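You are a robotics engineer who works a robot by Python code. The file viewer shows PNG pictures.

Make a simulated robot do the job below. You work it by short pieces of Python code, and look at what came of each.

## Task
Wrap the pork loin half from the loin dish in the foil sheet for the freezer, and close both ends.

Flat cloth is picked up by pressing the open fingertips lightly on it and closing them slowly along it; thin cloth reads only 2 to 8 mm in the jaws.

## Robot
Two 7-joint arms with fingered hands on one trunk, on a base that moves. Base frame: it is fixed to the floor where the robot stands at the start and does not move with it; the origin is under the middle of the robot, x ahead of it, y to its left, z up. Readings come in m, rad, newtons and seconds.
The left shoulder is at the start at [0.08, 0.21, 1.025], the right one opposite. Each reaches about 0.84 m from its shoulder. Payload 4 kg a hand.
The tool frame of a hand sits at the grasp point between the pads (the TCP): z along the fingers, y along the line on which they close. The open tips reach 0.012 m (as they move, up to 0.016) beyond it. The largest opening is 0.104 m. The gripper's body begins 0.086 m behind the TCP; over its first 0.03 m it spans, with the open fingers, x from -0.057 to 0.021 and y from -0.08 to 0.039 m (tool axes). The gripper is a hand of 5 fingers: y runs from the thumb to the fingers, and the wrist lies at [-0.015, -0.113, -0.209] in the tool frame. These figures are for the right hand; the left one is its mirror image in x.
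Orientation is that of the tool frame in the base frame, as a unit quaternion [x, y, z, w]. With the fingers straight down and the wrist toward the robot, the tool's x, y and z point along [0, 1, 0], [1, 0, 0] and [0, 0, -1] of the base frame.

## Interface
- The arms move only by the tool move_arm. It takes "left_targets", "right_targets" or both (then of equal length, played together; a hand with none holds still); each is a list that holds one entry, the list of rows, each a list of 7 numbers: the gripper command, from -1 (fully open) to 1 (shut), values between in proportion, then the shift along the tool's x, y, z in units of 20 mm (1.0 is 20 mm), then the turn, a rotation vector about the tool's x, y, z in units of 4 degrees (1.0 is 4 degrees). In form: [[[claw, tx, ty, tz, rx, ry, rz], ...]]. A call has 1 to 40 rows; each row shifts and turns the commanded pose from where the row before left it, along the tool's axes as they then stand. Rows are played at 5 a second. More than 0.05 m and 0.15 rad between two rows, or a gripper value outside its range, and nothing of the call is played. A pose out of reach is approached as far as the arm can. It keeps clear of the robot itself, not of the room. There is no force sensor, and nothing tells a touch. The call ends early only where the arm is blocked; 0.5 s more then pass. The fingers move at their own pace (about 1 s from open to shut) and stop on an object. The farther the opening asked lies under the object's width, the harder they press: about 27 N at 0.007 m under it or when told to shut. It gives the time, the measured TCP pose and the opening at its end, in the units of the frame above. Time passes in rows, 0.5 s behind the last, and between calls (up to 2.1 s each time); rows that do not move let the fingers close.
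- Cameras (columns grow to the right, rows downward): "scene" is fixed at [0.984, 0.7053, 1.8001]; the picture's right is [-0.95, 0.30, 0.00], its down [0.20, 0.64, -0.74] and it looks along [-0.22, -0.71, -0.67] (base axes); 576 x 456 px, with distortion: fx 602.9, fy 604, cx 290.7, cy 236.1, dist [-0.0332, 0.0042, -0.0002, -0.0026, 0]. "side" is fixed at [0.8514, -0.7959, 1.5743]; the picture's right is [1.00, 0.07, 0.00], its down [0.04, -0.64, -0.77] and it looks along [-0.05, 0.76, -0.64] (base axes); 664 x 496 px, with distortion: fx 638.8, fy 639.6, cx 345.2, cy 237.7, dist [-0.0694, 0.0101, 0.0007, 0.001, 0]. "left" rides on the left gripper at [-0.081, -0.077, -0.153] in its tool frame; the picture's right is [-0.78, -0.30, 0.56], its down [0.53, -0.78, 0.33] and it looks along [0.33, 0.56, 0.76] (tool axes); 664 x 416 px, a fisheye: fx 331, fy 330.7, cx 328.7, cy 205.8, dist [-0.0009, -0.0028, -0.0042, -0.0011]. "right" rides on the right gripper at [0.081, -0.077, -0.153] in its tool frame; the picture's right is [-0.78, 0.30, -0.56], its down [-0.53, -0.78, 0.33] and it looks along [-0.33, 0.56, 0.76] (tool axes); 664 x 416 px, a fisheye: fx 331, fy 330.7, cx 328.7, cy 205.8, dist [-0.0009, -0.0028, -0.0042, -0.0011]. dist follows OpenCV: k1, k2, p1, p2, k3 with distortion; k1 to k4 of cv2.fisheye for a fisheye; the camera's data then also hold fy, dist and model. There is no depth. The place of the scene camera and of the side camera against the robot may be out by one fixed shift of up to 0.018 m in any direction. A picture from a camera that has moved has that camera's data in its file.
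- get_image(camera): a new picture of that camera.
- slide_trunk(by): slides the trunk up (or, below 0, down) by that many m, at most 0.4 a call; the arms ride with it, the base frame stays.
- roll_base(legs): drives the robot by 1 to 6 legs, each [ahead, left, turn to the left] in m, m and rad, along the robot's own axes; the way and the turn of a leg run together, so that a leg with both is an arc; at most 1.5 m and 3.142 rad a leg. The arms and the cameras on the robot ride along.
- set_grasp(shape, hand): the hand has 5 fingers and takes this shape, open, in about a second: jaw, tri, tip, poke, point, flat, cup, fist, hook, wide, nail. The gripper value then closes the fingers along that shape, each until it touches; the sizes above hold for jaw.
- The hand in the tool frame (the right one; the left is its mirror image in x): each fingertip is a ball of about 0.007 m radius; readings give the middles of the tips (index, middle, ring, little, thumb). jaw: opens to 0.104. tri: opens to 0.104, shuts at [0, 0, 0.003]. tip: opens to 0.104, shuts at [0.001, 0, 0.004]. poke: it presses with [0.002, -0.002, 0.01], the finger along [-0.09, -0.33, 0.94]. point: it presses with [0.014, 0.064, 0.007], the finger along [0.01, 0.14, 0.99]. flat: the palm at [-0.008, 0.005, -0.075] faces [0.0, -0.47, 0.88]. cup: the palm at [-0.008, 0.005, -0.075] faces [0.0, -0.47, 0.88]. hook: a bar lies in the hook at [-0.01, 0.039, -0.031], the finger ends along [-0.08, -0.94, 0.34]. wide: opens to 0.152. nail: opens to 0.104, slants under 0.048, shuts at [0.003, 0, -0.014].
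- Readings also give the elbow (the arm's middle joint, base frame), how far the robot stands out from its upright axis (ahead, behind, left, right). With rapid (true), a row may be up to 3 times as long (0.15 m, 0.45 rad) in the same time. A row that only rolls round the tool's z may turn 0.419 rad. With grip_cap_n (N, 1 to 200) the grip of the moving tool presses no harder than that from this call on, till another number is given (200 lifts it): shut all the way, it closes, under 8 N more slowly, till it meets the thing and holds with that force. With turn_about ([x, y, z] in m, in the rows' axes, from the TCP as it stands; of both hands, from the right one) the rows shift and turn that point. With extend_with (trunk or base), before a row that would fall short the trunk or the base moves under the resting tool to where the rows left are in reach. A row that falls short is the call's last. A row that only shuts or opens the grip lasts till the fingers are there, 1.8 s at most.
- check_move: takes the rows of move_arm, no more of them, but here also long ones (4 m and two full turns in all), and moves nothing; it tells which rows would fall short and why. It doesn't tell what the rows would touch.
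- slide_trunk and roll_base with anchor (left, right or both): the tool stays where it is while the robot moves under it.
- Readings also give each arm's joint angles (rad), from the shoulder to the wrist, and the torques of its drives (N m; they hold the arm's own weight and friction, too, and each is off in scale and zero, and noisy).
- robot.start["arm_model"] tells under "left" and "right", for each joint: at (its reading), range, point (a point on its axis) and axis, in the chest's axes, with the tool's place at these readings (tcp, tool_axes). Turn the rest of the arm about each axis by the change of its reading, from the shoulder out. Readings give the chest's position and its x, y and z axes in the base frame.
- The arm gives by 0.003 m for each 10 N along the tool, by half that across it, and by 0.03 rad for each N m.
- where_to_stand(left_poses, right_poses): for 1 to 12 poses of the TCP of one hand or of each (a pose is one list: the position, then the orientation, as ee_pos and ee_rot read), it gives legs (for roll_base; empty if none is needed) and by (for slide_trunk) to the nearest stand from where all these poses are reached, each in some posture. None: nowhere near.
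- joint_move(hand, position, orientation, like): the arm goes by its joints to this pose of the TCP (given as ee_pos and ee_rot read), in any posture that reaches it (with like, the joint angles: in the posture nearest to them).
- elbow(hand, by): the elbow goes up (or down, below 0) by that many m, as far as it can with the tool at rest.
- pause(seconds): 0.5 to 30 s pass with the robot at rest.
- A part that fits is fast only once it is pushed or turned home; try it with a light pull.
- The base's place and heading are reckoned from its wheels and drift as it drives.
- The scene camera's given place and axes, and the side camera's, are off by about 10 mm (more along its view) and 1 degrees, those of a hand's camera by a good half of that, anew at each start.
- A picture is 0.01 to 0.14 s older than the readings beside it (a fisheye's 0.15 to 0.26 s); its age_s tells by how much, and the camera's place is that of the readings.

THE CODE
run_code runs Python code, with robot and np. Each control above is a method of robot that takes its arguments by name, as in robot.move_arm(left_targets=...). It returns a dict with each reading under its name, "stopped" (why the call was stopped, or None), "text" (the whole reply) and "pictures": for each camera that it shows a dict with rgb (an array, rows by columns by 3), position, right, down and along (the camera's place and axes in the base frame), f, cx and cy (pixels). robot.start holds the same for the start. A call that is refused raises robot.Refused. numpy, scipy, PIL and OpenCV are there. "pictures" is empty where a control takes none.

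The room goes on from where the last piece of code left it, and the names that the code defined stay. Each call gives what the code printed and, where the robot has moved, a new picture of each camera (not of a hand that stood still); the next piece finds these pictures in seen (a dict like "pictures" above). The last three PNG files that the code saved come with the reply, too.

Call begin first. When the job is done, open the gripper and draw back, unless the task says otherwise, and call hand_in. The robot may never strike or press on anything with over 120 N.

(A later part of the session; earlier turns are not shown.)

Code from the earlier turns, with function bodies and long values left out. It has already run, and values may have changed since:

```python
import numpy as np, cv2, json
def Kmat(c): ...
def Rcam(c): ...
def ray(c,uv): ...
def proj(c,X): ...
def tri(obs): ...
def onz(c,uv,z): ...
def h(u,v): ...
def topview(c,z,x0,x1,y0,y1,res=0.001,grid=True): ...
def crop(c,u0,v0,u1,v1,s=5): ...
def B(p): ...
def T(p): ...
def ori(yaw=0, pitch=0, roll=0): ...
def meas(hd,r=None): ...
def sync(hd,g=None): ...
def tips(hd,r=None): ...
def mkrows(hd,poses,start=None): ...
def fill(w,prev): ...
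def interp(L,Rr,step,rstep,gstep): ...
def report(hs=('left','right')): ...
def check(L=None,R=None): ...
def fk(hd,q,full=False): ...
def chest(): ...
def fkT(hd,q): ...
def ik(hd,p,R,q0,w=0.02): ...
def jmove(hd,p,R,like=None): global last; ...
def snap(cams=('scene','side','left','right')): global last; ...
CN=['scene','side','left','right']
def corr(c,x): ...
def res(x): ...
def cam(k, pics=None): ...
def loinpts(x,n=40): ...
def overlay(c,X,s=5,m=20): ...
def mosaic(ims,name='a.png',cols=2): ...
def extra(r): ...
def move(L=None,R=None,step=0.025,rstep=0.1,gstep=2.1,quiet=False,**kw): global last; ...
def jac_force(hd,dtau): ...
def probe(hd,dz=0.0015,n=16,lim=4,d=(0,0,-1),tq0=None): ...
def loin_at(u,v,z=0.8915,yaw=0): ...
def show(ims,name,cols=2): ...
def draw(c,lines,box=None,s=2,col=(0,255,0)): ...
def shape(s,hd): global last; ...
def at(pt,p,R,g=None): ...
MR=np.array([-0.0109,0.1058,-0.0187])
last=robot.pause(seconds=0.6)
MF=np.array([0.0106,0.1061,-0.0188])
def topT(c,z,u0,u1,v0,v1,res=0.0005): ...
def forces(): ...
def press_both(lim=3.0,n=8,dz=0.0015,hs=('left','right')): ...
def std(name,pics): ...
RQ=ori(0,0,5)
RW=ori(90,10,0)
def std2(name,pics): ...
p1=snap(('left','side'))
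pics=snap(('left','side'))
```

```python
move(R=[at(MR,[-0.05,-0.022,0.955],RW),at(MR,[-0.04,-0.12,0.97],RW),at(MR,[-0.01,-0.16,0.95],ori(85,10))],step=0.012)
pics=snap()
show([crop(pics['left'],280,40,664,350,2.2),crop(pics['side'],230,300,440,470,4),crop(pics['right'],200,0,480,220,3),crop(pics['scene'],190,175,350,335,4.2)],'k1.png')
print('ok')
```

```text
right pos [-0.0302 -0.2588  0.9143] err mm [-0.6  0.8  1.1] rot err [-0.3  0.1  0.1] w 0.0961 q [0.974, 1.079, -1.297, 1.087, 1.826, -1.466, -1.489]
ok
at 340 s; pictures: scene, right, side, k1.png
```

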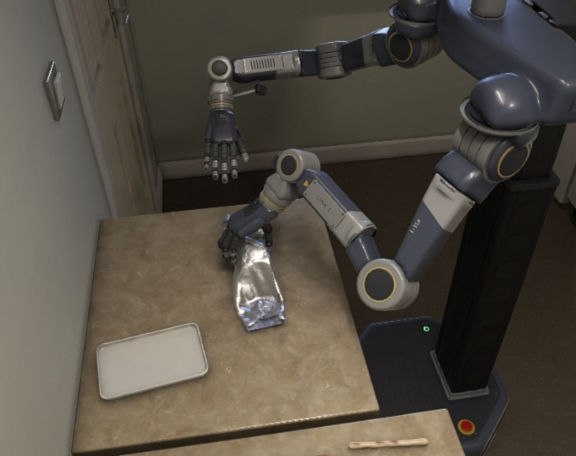

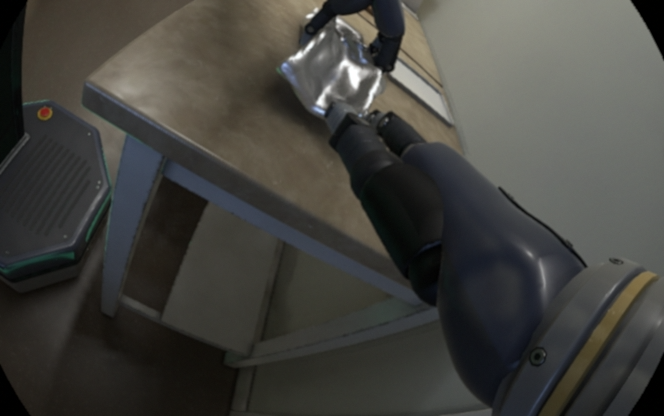

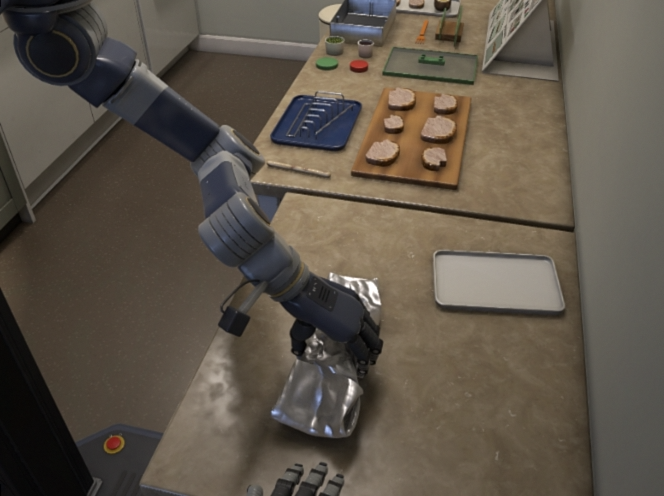

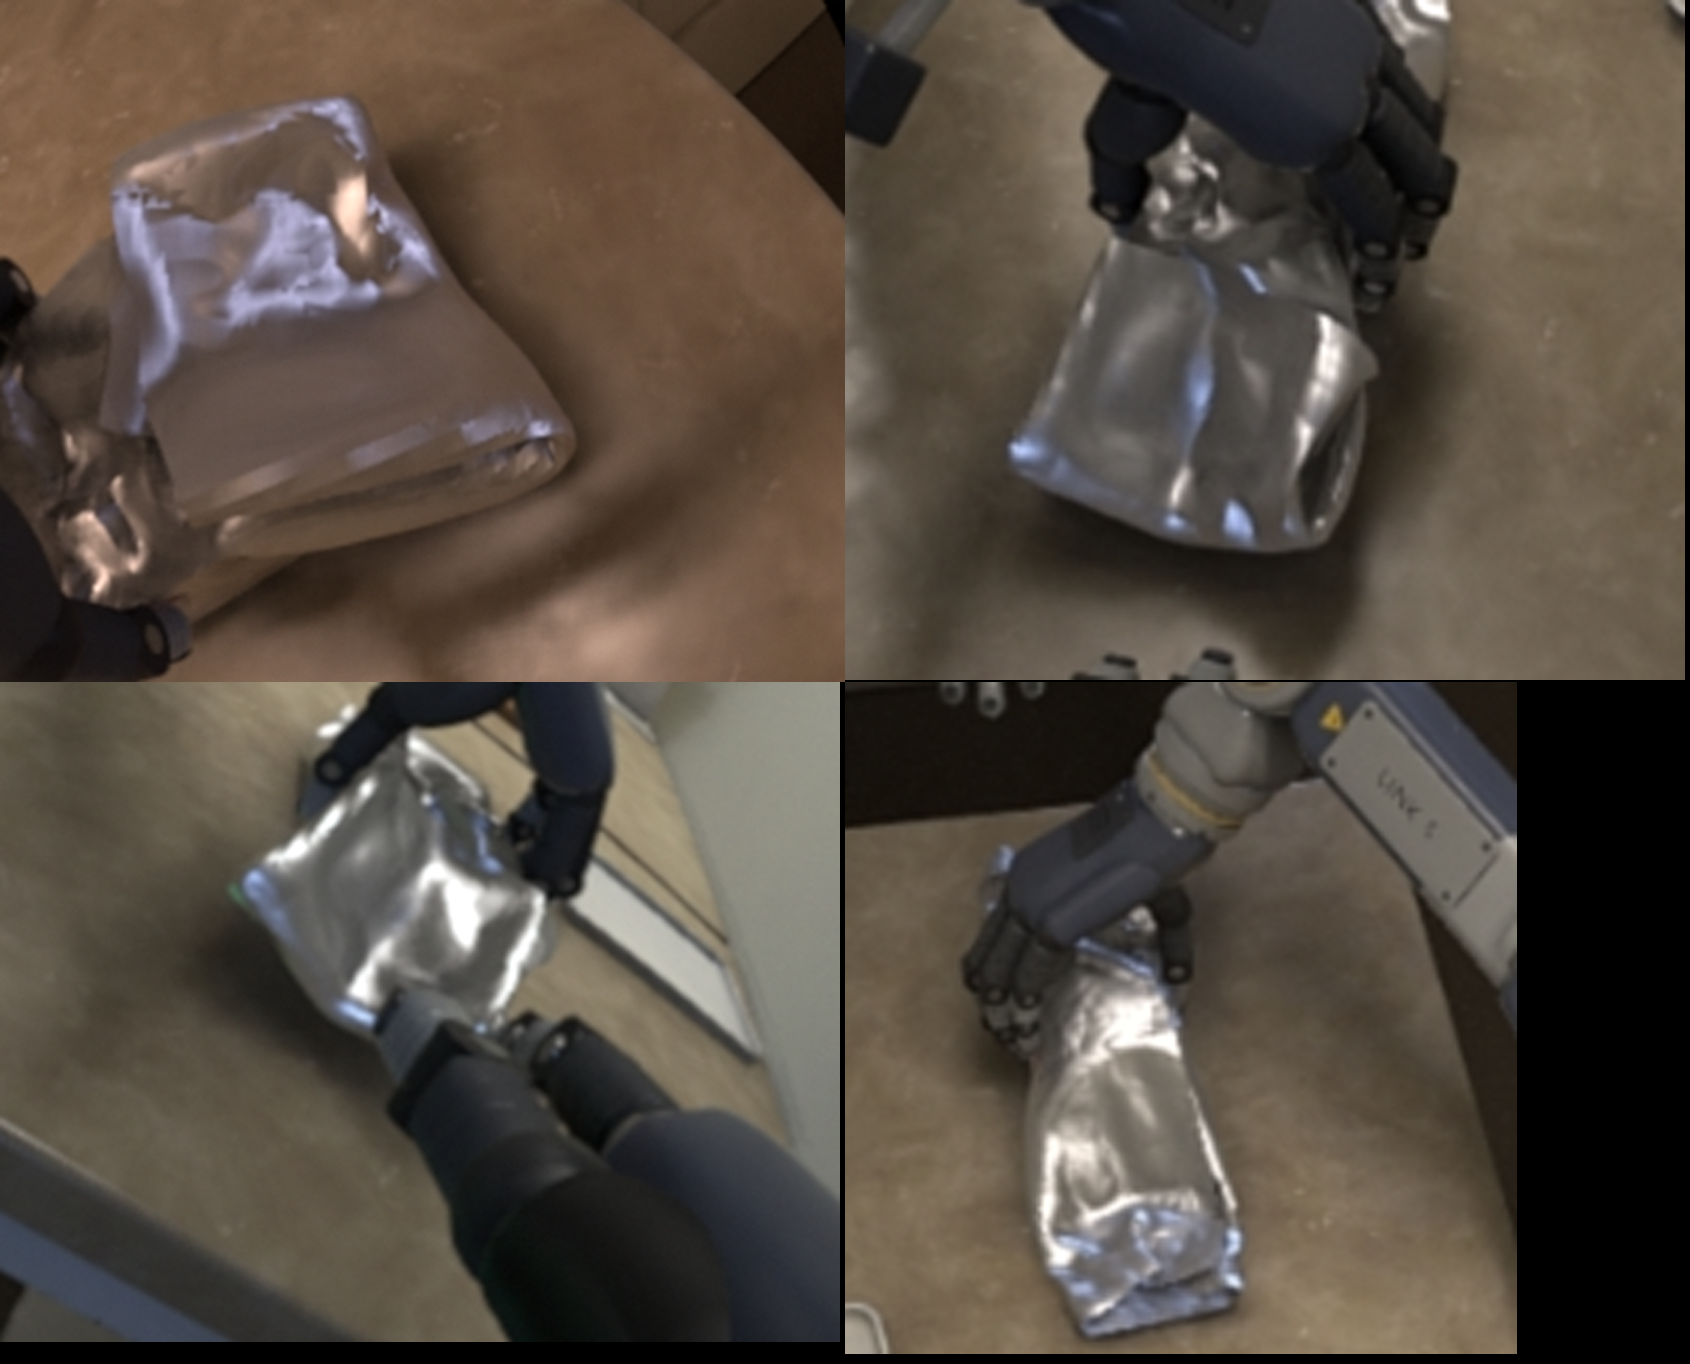

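```python
move(L=[([-0.046,0.034,0.896],RQ,-0.3),(None,None,-0.95),(None,None,-0.95)],gstep=0.15)
move(L=[([-0.046,0.030,0.98],RQ),([-0.06,0.22,1.01],ori(-40,5,0)),([-0.04,0.33,0.99],ori(-75,5,0))],R=[at(MR,[-0.01,-0.16,0.99],ori(85,10))],step=0.02)
shape('flat','left'); shape('jaw','right'); sync('left'); sync('right')
pics=snap()
show([crop(pics['left'],230,0,560,240,2.6),crop(pics['side'],230,255,440,470,3.3),crop(pics['right'],120,0,440,240,2.6),crop(pics['scene'],190,185,350,345,4.4)],'k2.png')
print('ok')
```

```text
left pos [-0.047   0.0315  0.8938] err mm [-1.  -2.5 -2.2] rot err [ 0.1  0.3 -0.4] w 0.0965 q [0.325, 0.735, -1.286, 1.66, 0.129, -1.562, 0.977]
left pos [-0.0411  0.3292  0.9904] err mm [-1.1 -0.8  0.4] rot err [-0.3 -0.1 -0.1] w 0.0965 q [1.028, 1.07, -0.937, 1.185, 1.574, -1.71, -1.272]
right pos [-0.0296 -0.2601  0.9556] err mm [ 0.  -0.4  2.4] rot err [-0.3  0.   0.2] w 0.0961 q [0.983, 1.147, -1.269, 1.138, 1.864, -1.504, -1.41]
flat [[-0.0103, 0.0917, -0.0188], [0.0116, 0.1023, -0.0153], [0.032, 0.091, -0.018], [0.0522, 0.0713, -0.0328], [-0.0481, 0.0532, -0.0458]] []
jaw [[0.0062, 0.0597, 0.0019], [-0.0106, 0.0594, 0.004], [-0.0275, 0.0622, -0.0007], [-0.0436, 0.0598, -0.0211], [0.0072, -0.0545, 0.0032]] []
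ok
at 355 s; pictures: scene, right, left, side, k2.png
```

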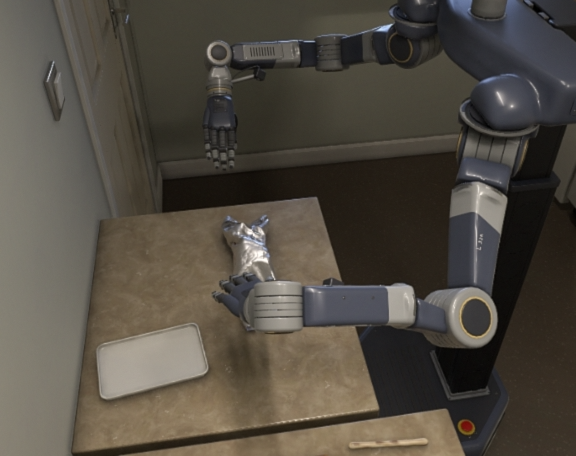

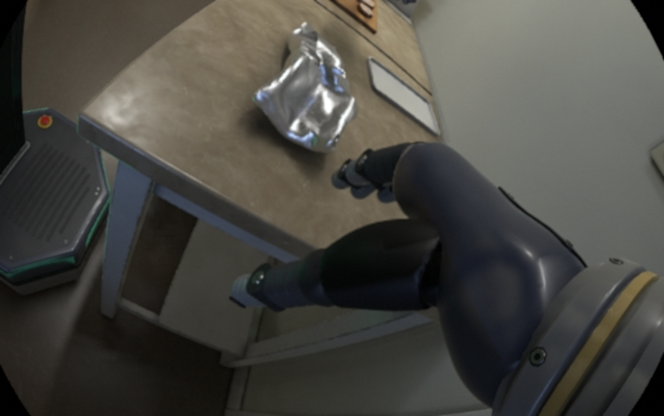

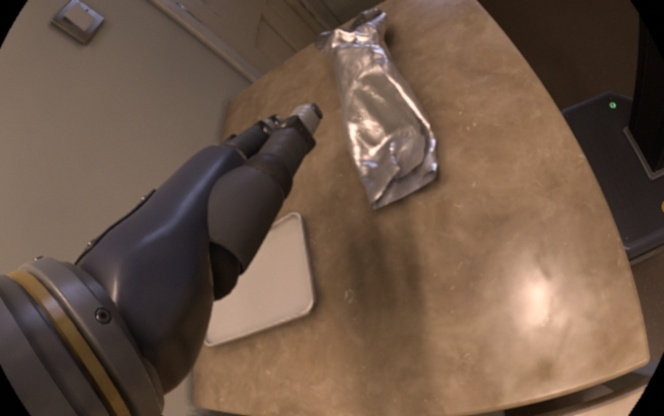

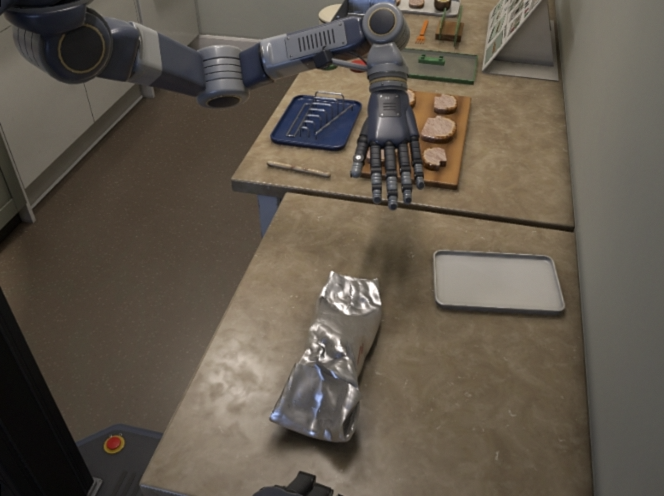

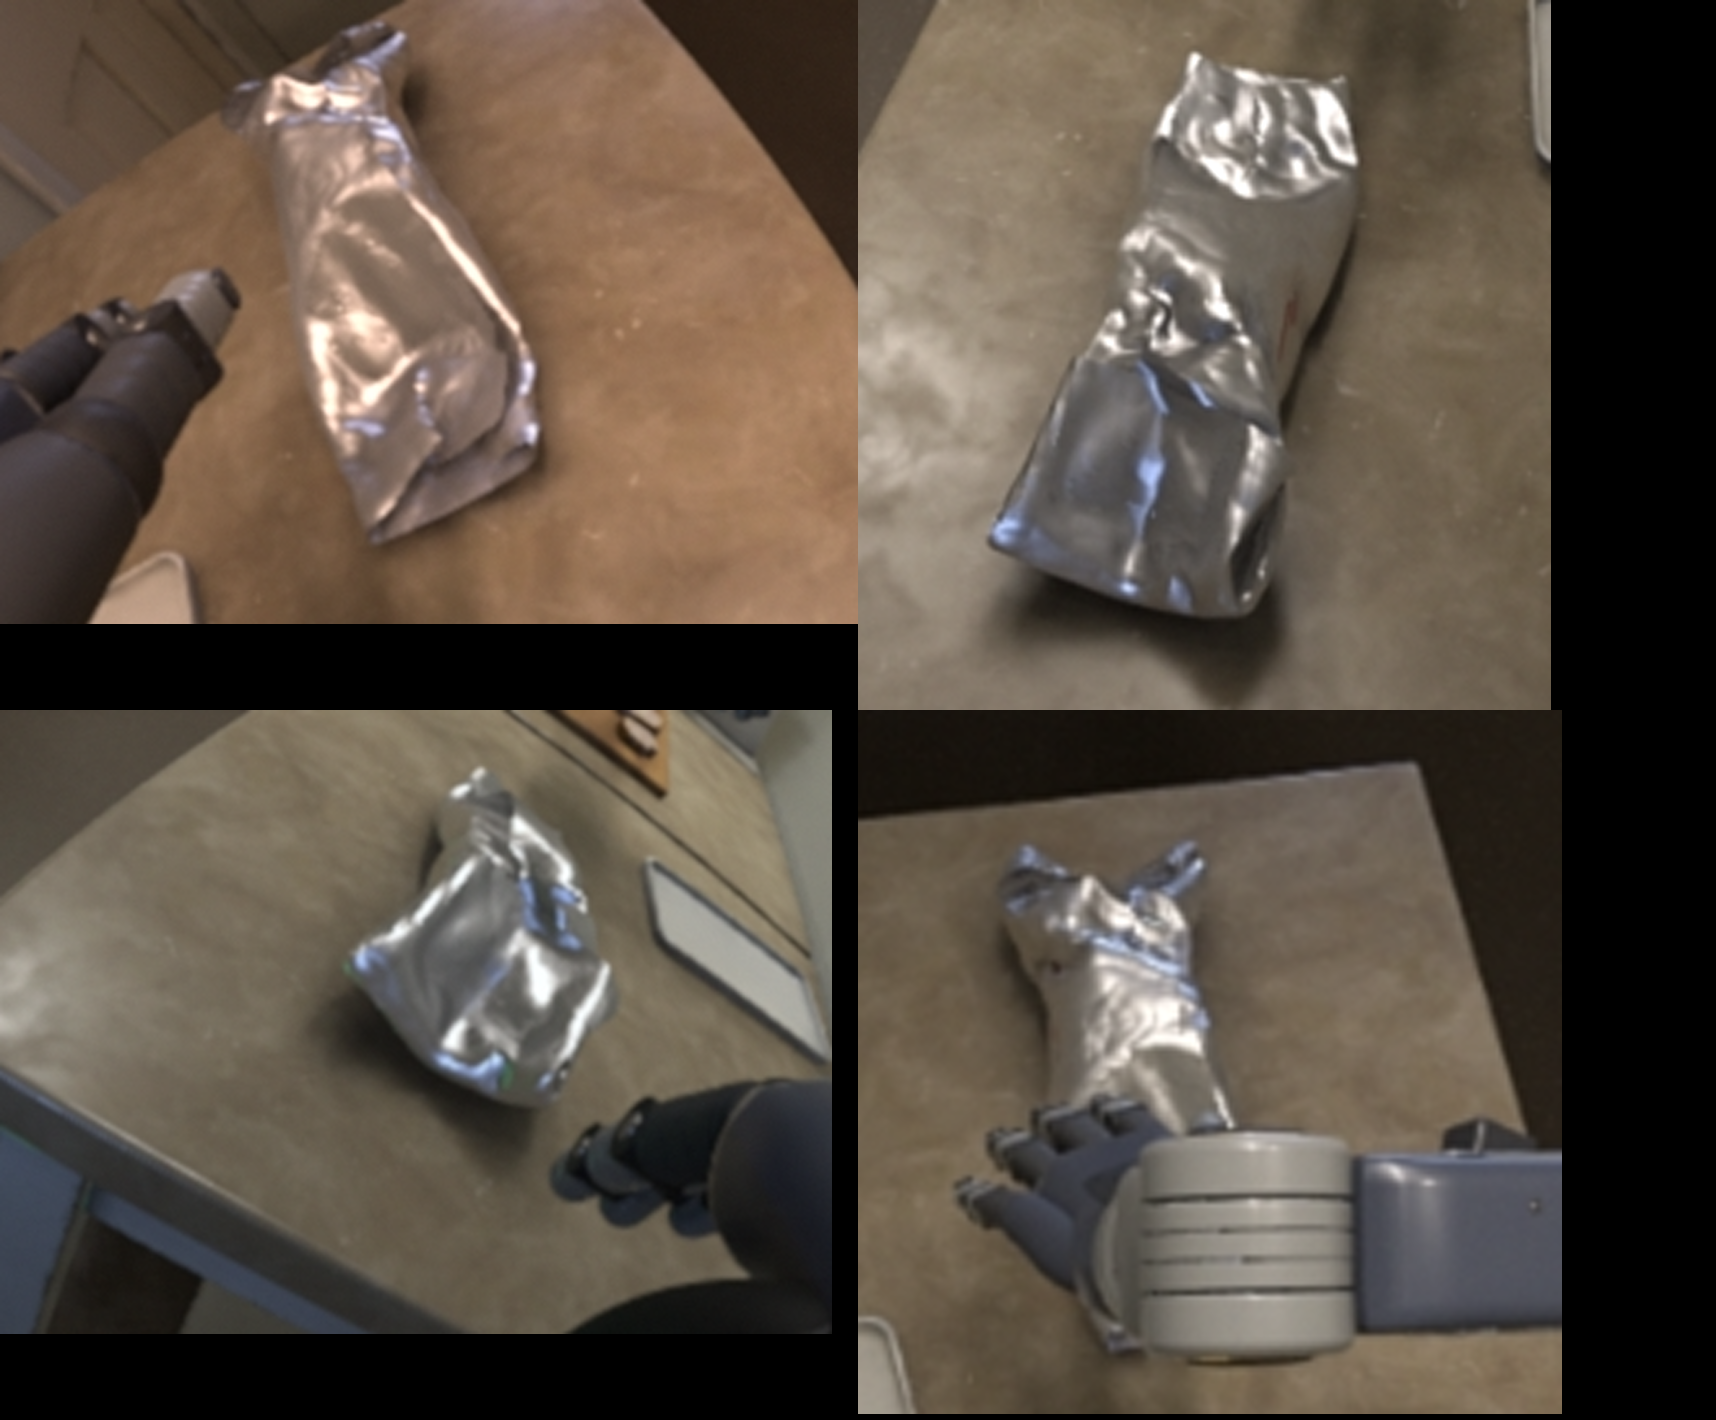

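```python
RH=ori(0,0,-4)
move(L=[at(MF,[-0.055,0.27,0.95],ori(-90,10))],R=[([-0.04,-0.12,1.0],ori(35,5,0),-1),([-0.049,0.043,0.975],RH,-1)],step=0.02)
pics=snap()
show([overlay(cam(k,pics),loin_at(-0.049,0.040,0.887,np.pi/2),3,50) for k in CN],'l8.png')
print(tips('right'))
cs,cd,cl,cr=[cam(k,pics) for k in CN]
```

```text
left pos [-0.064   0.3698  0.9127] err mm [ 1.6 -1.4 -0.4] rot err [0.1 0.3 0.1] w 0.0 q [0.99, 1.042, -0.965, 0.829, 1.581, -1.833, -1.792]
right pos [-0.0494  0.0444  0.9747] err mm [-0.4  1.4 -0.3] rot err [ 0.1 -0.1 -0.2] w 0.1011 q [0.079, 1.196, -1.395, 1.58, 0.536, -1.679, 1.328]
[[ 0.0076  0.0494  0.9719]
 [ 0.0096  0.0331  0.9711]
 [ 0.0103  0.0176  0.977 ]
 [ 0.0073  0.0017  0.996 ]
 [-0.1092  0.0446  0.9745]]
at 359 s; pictures: scene, right, left, side, l8.png
```

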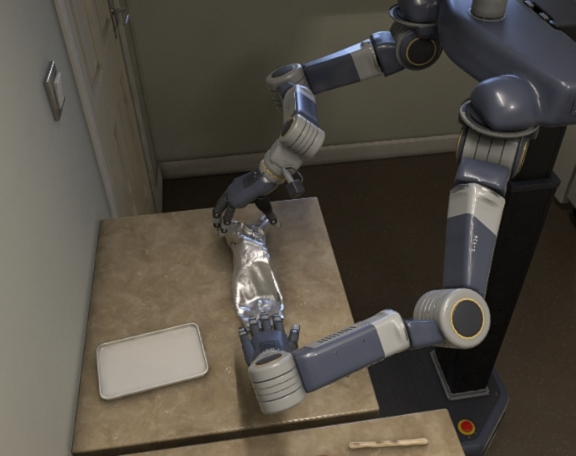

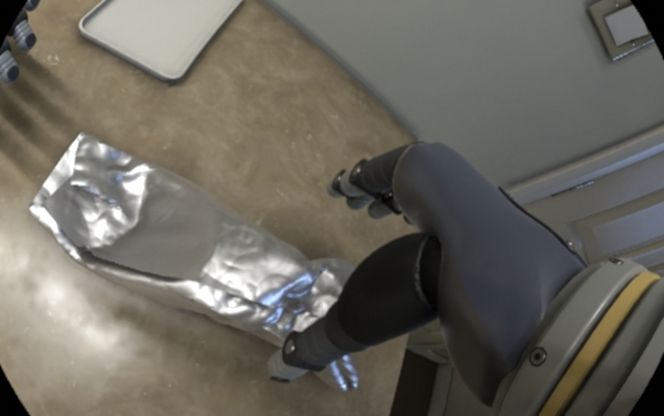

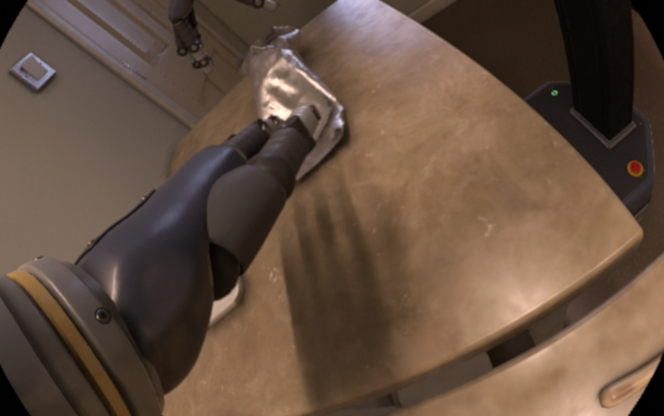

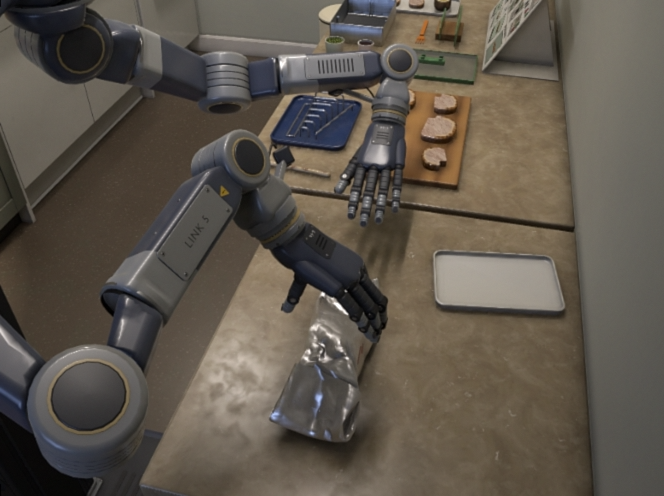

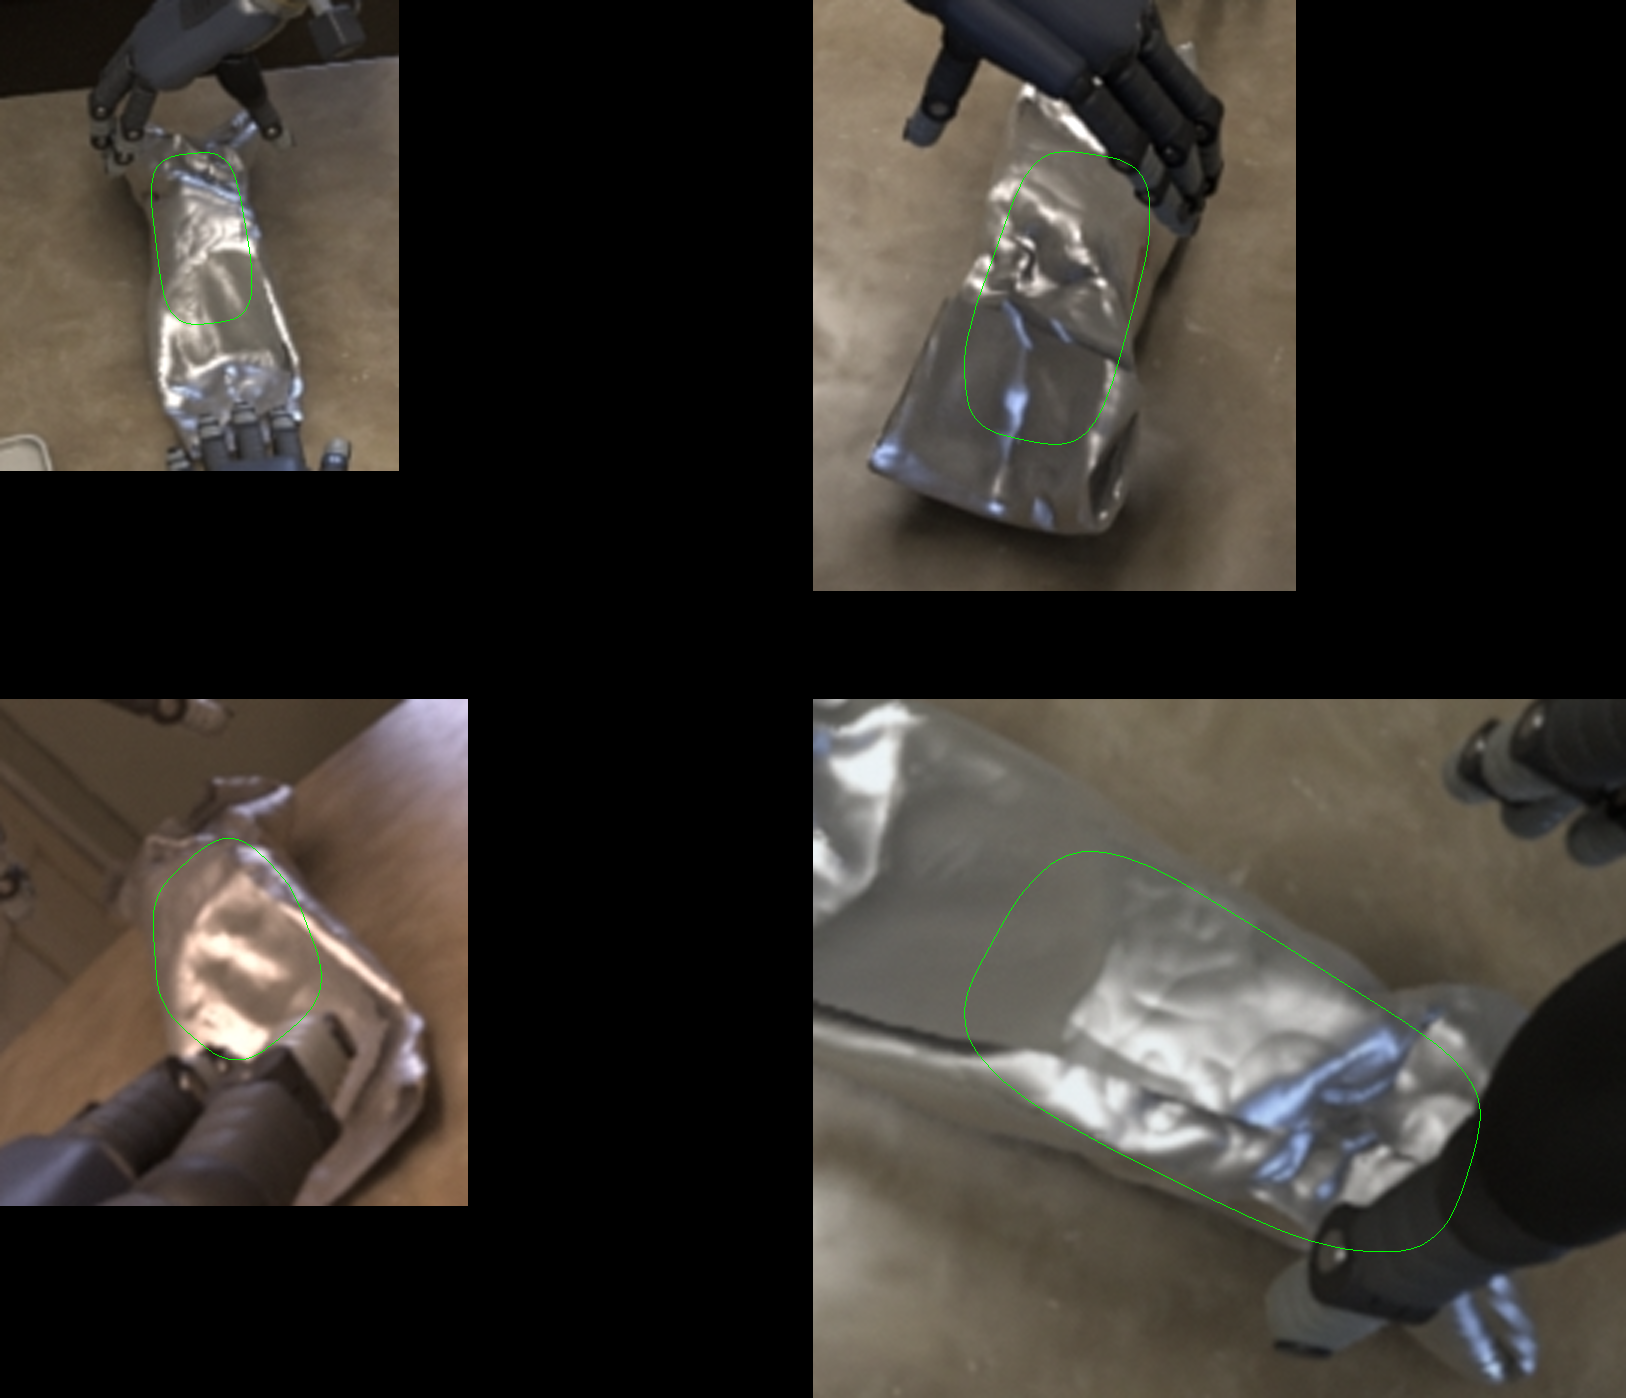

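```python
move(R=[([-0.049,0.044,0.93],RH,-1),([-0.049,0.044,0.890],RH,-1)],step=0.008)
move(R=[(None,None,-0.3)],gstep=0.1,grip_cap_n=9,quiet=True)
move(R=[(None,None,0.2),(None,None,0.2),(None,None,0.2)],gstep=0.1,grip_cap_n=11)
RH2=ori(0,0,1)
move(R=[([-0.049,0.044,0.905],RH2)],step=0.003)
RWl=ori(-90,10,0)
move(L=[at(MF,[-0.057,0.265,0.90],RWl),at(MF,[-0.057,0.26,0.872],RWl)],step=0.012)
print(tips('left'))
pics=snap()
show([crop(pics['left'],180,0,480,220,2.8),crop(pics['side'],230,235,440,450,3.3),crop(pics['right'],0,30,380,380,2.2),crop(pics['scene'],190,200,350,360,4.4)],'k3.png')
print('ok')
```

```text
right pos [-0.0462  0.0447  0.8901] err mm [2.8 0.7 0.1] rot err [ 0.1 -0.1 -0.2] w 0.1011 q [0.093, 1.059, -1.531, 1.477, 0.408, -1.503, 1.389]
right pos [-0.0461  0.0446  0.8903] err mm [2.9 0.6 0.3] rot err [ 0.1 -0.1 -0.2] w 0.0673 q [0.093, 1.061, -1.531, 1.477, 0.408, -1.503, 1.388]
right pos [-0.05    0.0445  0.9051] err mm [-1.   0.5  0.1] rot err [ 0.2 -0.3 -0.2] w 0.0665 q [0.161, 1.045, -1.506, 1.559, 0.405, -1.473, 1.396]
left pos [-0.0682  0.3602  0.8334] err mm [-0.6 -1.  -1.7] rot err [0.1 0.3 0.1] w 0.0 q [0.949, 0.953, -1.012, 0.695, 1.538, -1.716, -1.95]
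[[-0.0791  0.2702  0.8735]
 [-0.0565  0.2591  0.8699]
 [-0.0353  0.2675  0.873 ]
 [-0.0128  0.2916  0.8815]
 [-0.1083  0.3135  0.8892]]
ok
at 370 s; pictures: scene, right, left, side, k3.png
```

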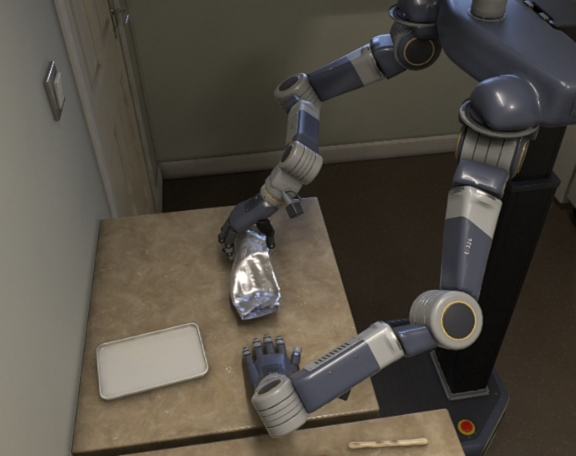

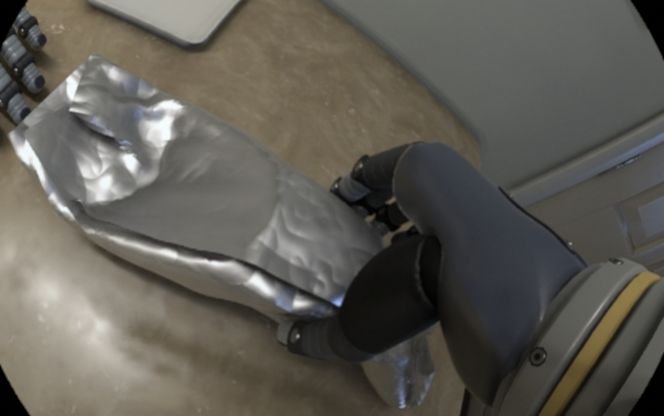

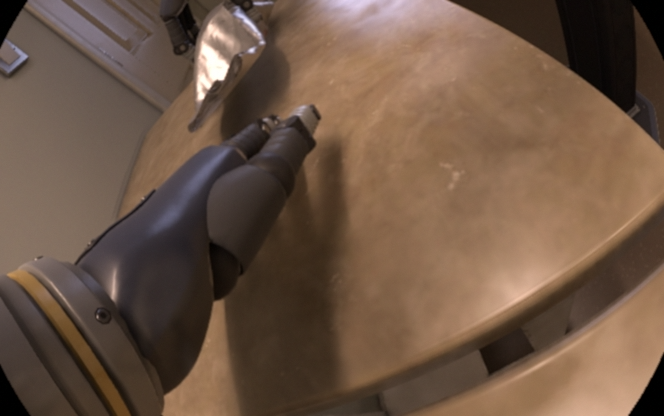

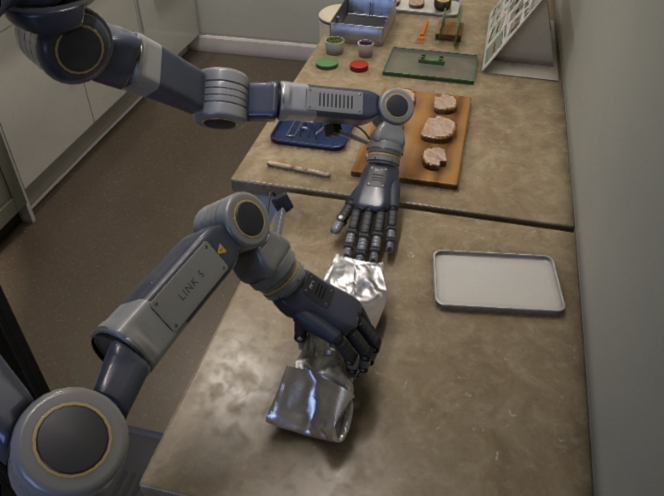

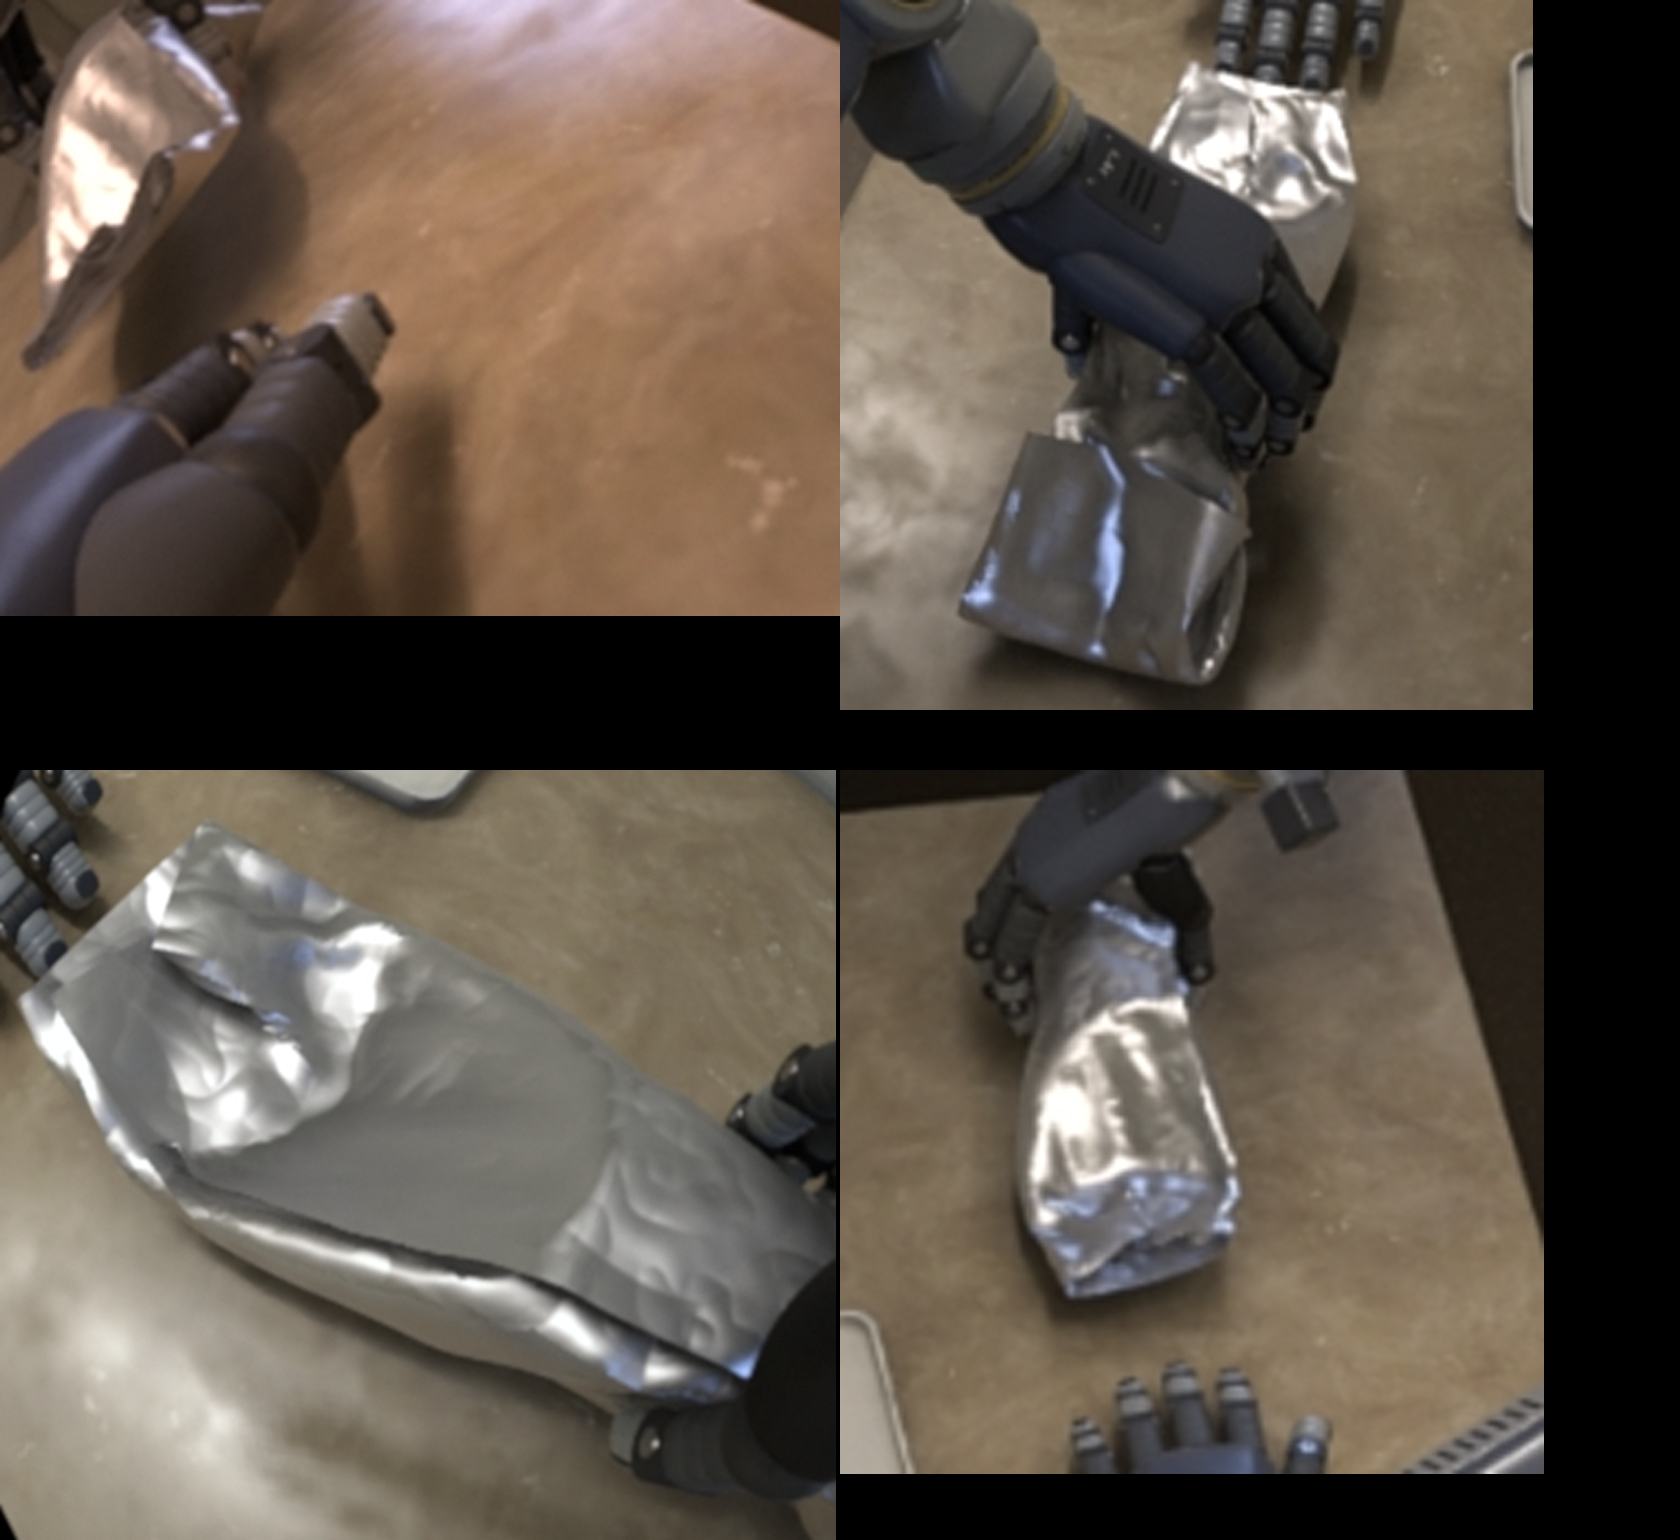

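```python
move(L=[at(MF,[-0.052,0.24,0.873],RWl),at(MF,[-0.052,0.187,0.873],RWl)],step=0.008)
move(R=[([-0.049,0.044,0.892],RH)],step=0.003)
tq={h_:np.array(last[h_+'_joint torques']) for h_ in ('left','right')}
move(L=[at(MF,[-0.052,0.172,0.880],RWl),at(MF,[-0.052,0.157,0.891],RWl)],step=0.004)
forces()
p1=snap(('right','scene'))
move(L=[at(MF,[-0.052,0.140,0.902],RWl)],step=0.004)
forces()
pics=snap(('right','scene'))
show([crop(p1['right'],0,0,384,350,2.2),crop(p1['scene'],190,200,350,360,4.4),crop(pics['right'],0,0,384,350,2.2),crop(pics['scene'],190,200,350,360,4.4)],'k4.png')
print('ok')
```

```text
left pos [-0.0618  0.2873  0.8346] err mm [ 0.8 -0.9 -1.5] rot err [0.2 0.3 0.1] w 0.0 q [0.934, 0.853, -1.042, 0.925, 1.517, -1.632, -1.756]
right pos [-0.0478  0.0459  0.8938] err mm [1.2 1.9 1.8] rot err [ 0.4 -0.2 -0.2] w 0.0666 q [0.093, 1.058, -1.517, 1.487, 0.403, -1.513, 1.381]
left pos [-0.0621  0.2579  0.8519] err mm [ 0.5 -0.3 -2.2] rot err [0.1 0.3 0.1] w 0.0 q [0.927, 0.826, -1.038, 1.047, 1.503, -1.623, -1.642]
left mid tip [-0.0504  0.1568  0.8884] minz 0.8884 F [-0.3  0.5 -0.2]
right mid tip [-0.0071  0.0352  0.8901] minz 0.8891 F [ 0.7 -0.3  2.2]
left pos [-0.0613  0.2398  0.8638] err mm [ 1.3 -1.4 -1.3] rot err [0.2 0.3 0.1] w 0.0 q [0.916, 0.819, -1.035, 1.108, 1.497, -1.62, -1.576]
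left mid tip [-0.0496  0.1387  0.9001] minz 0.9001 F [1.  1.  0.1]
right mid tip [-0.0072  0.0352  0.8902] minz 0.8892 F [ 0.6 -0.8  1.7]
ok
at 377 s; pictures: scene, right, left, side, k4.png
```

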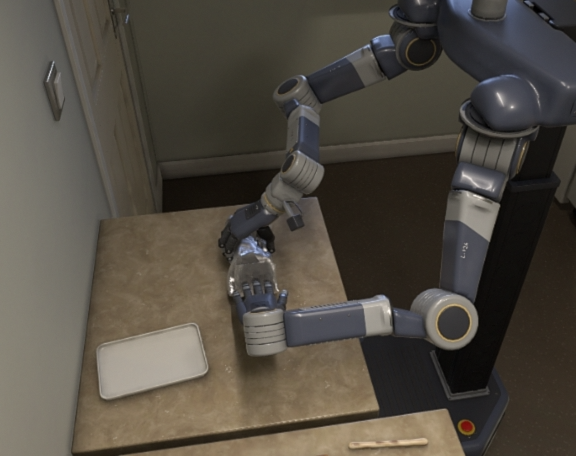

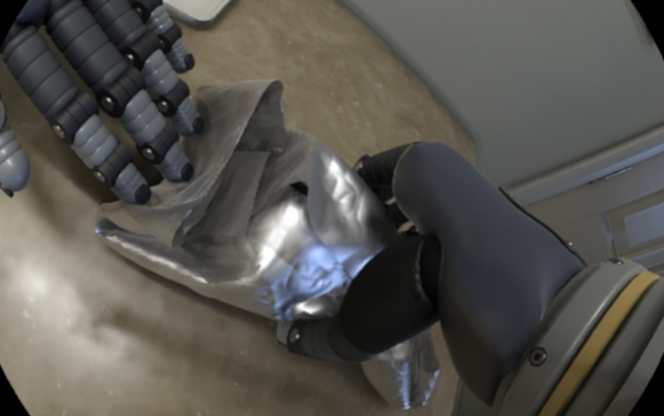

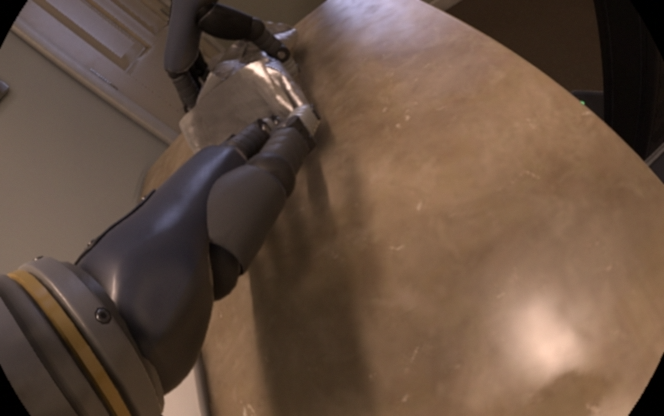

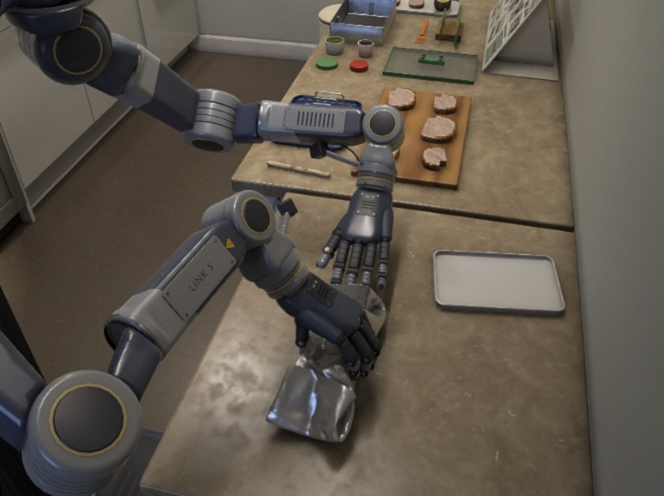

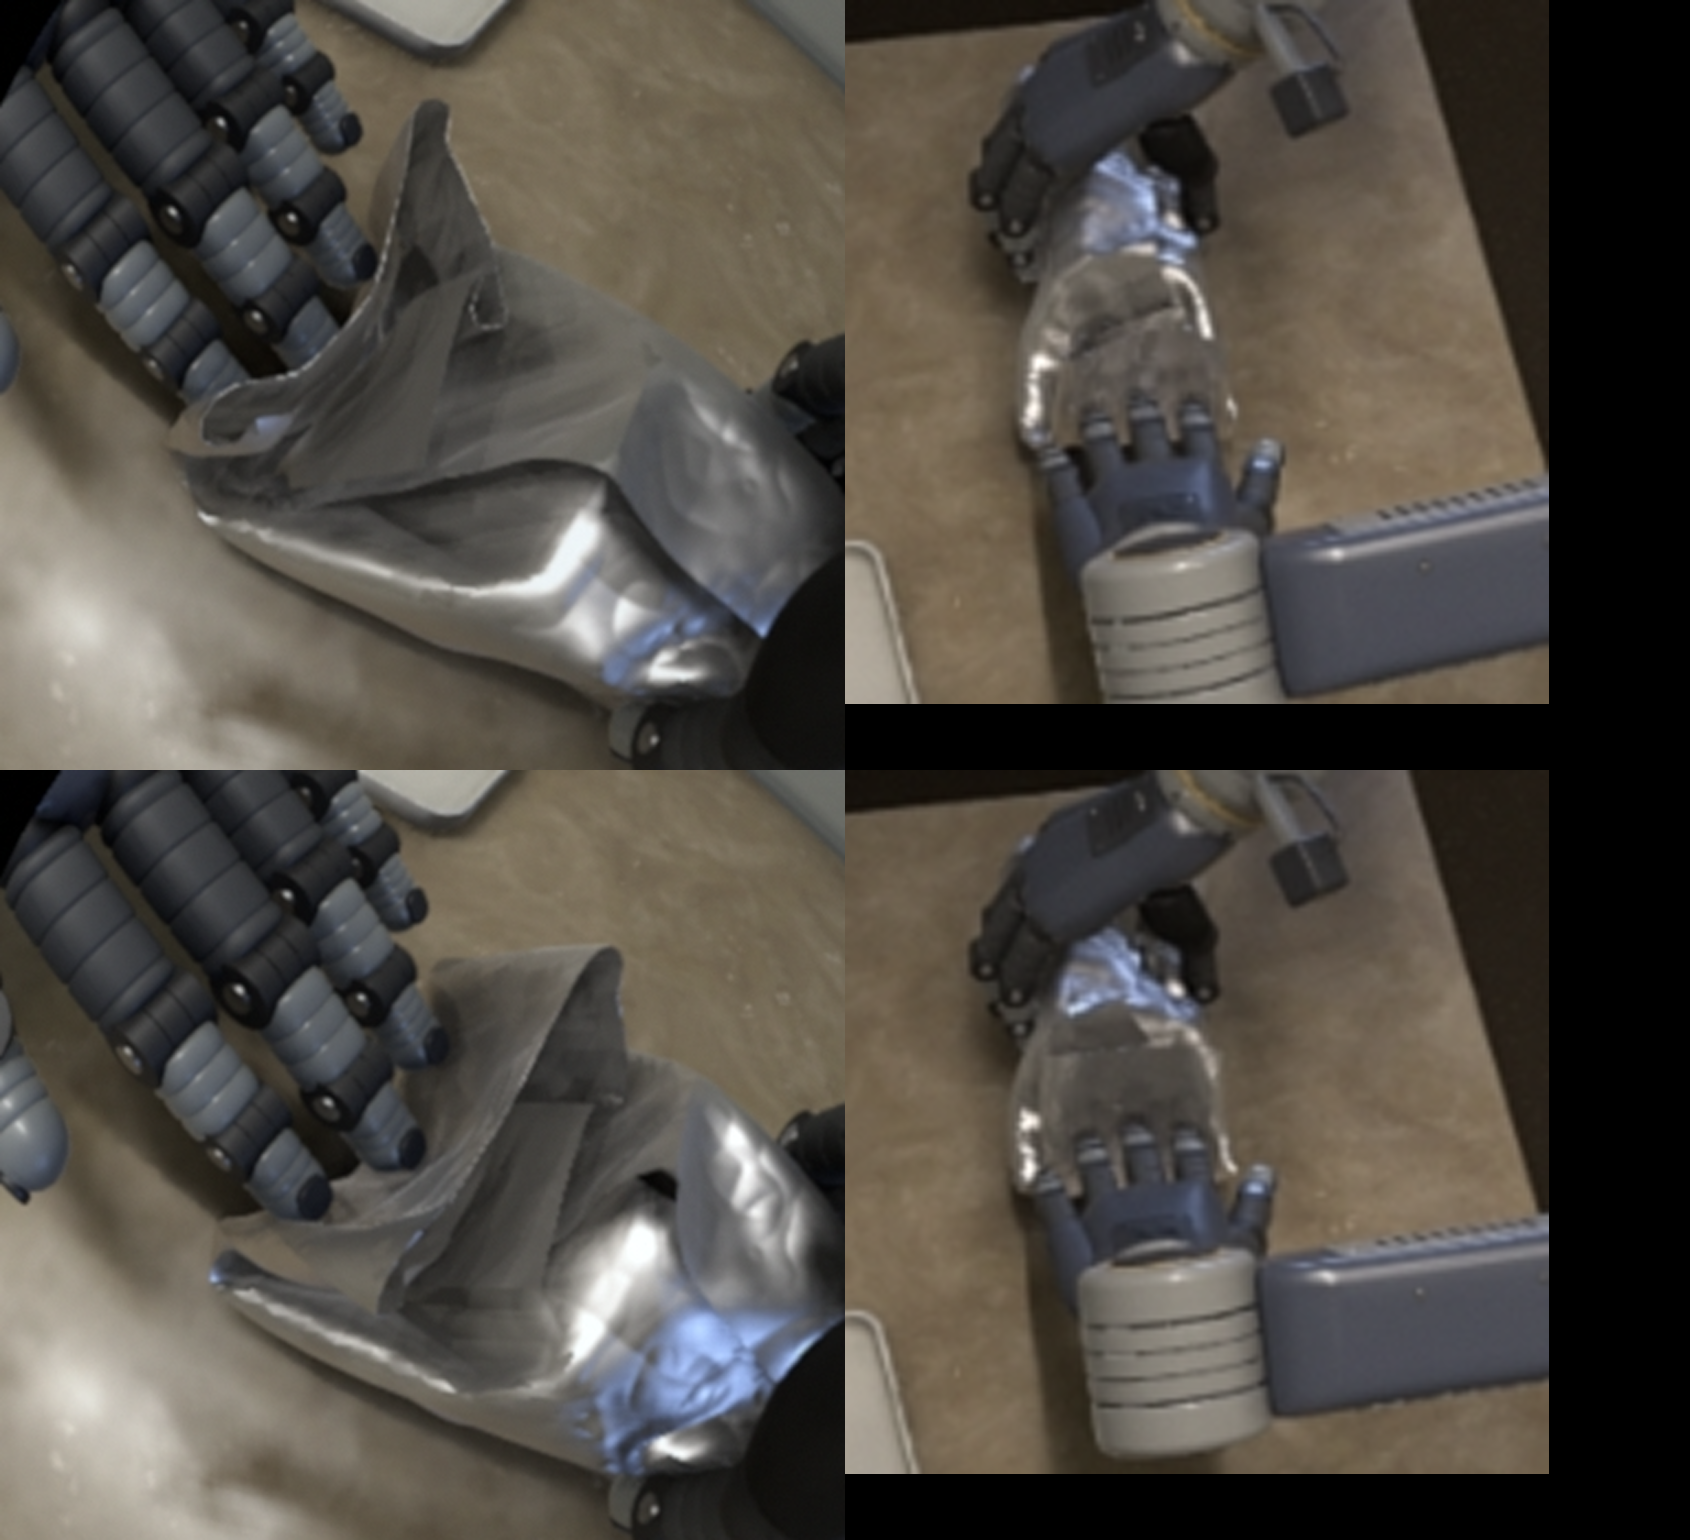

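```python
def enh(im,g=0.6): return (255*(im/255.)**g).astype(np.uint8)
cr=cam('right',pics)
for z in (0.91,0.92,0.93): print(onz(cr,(298,187),z))
p2=snap(('left',))
show([enh(crop(pics['right'],160,70,420,330,4)),enh(crop(p2['left'],160,0,340,170,5))],'k5.png')
print('ok')
```

```text
[-0.0219  0.0836  0.91  ]
[-0.0293  0.0874  0.92  ]
[-0.0366  0.0911  0.93  ]
ok
at 377 s; pictures: none, as the robot has not moved
```

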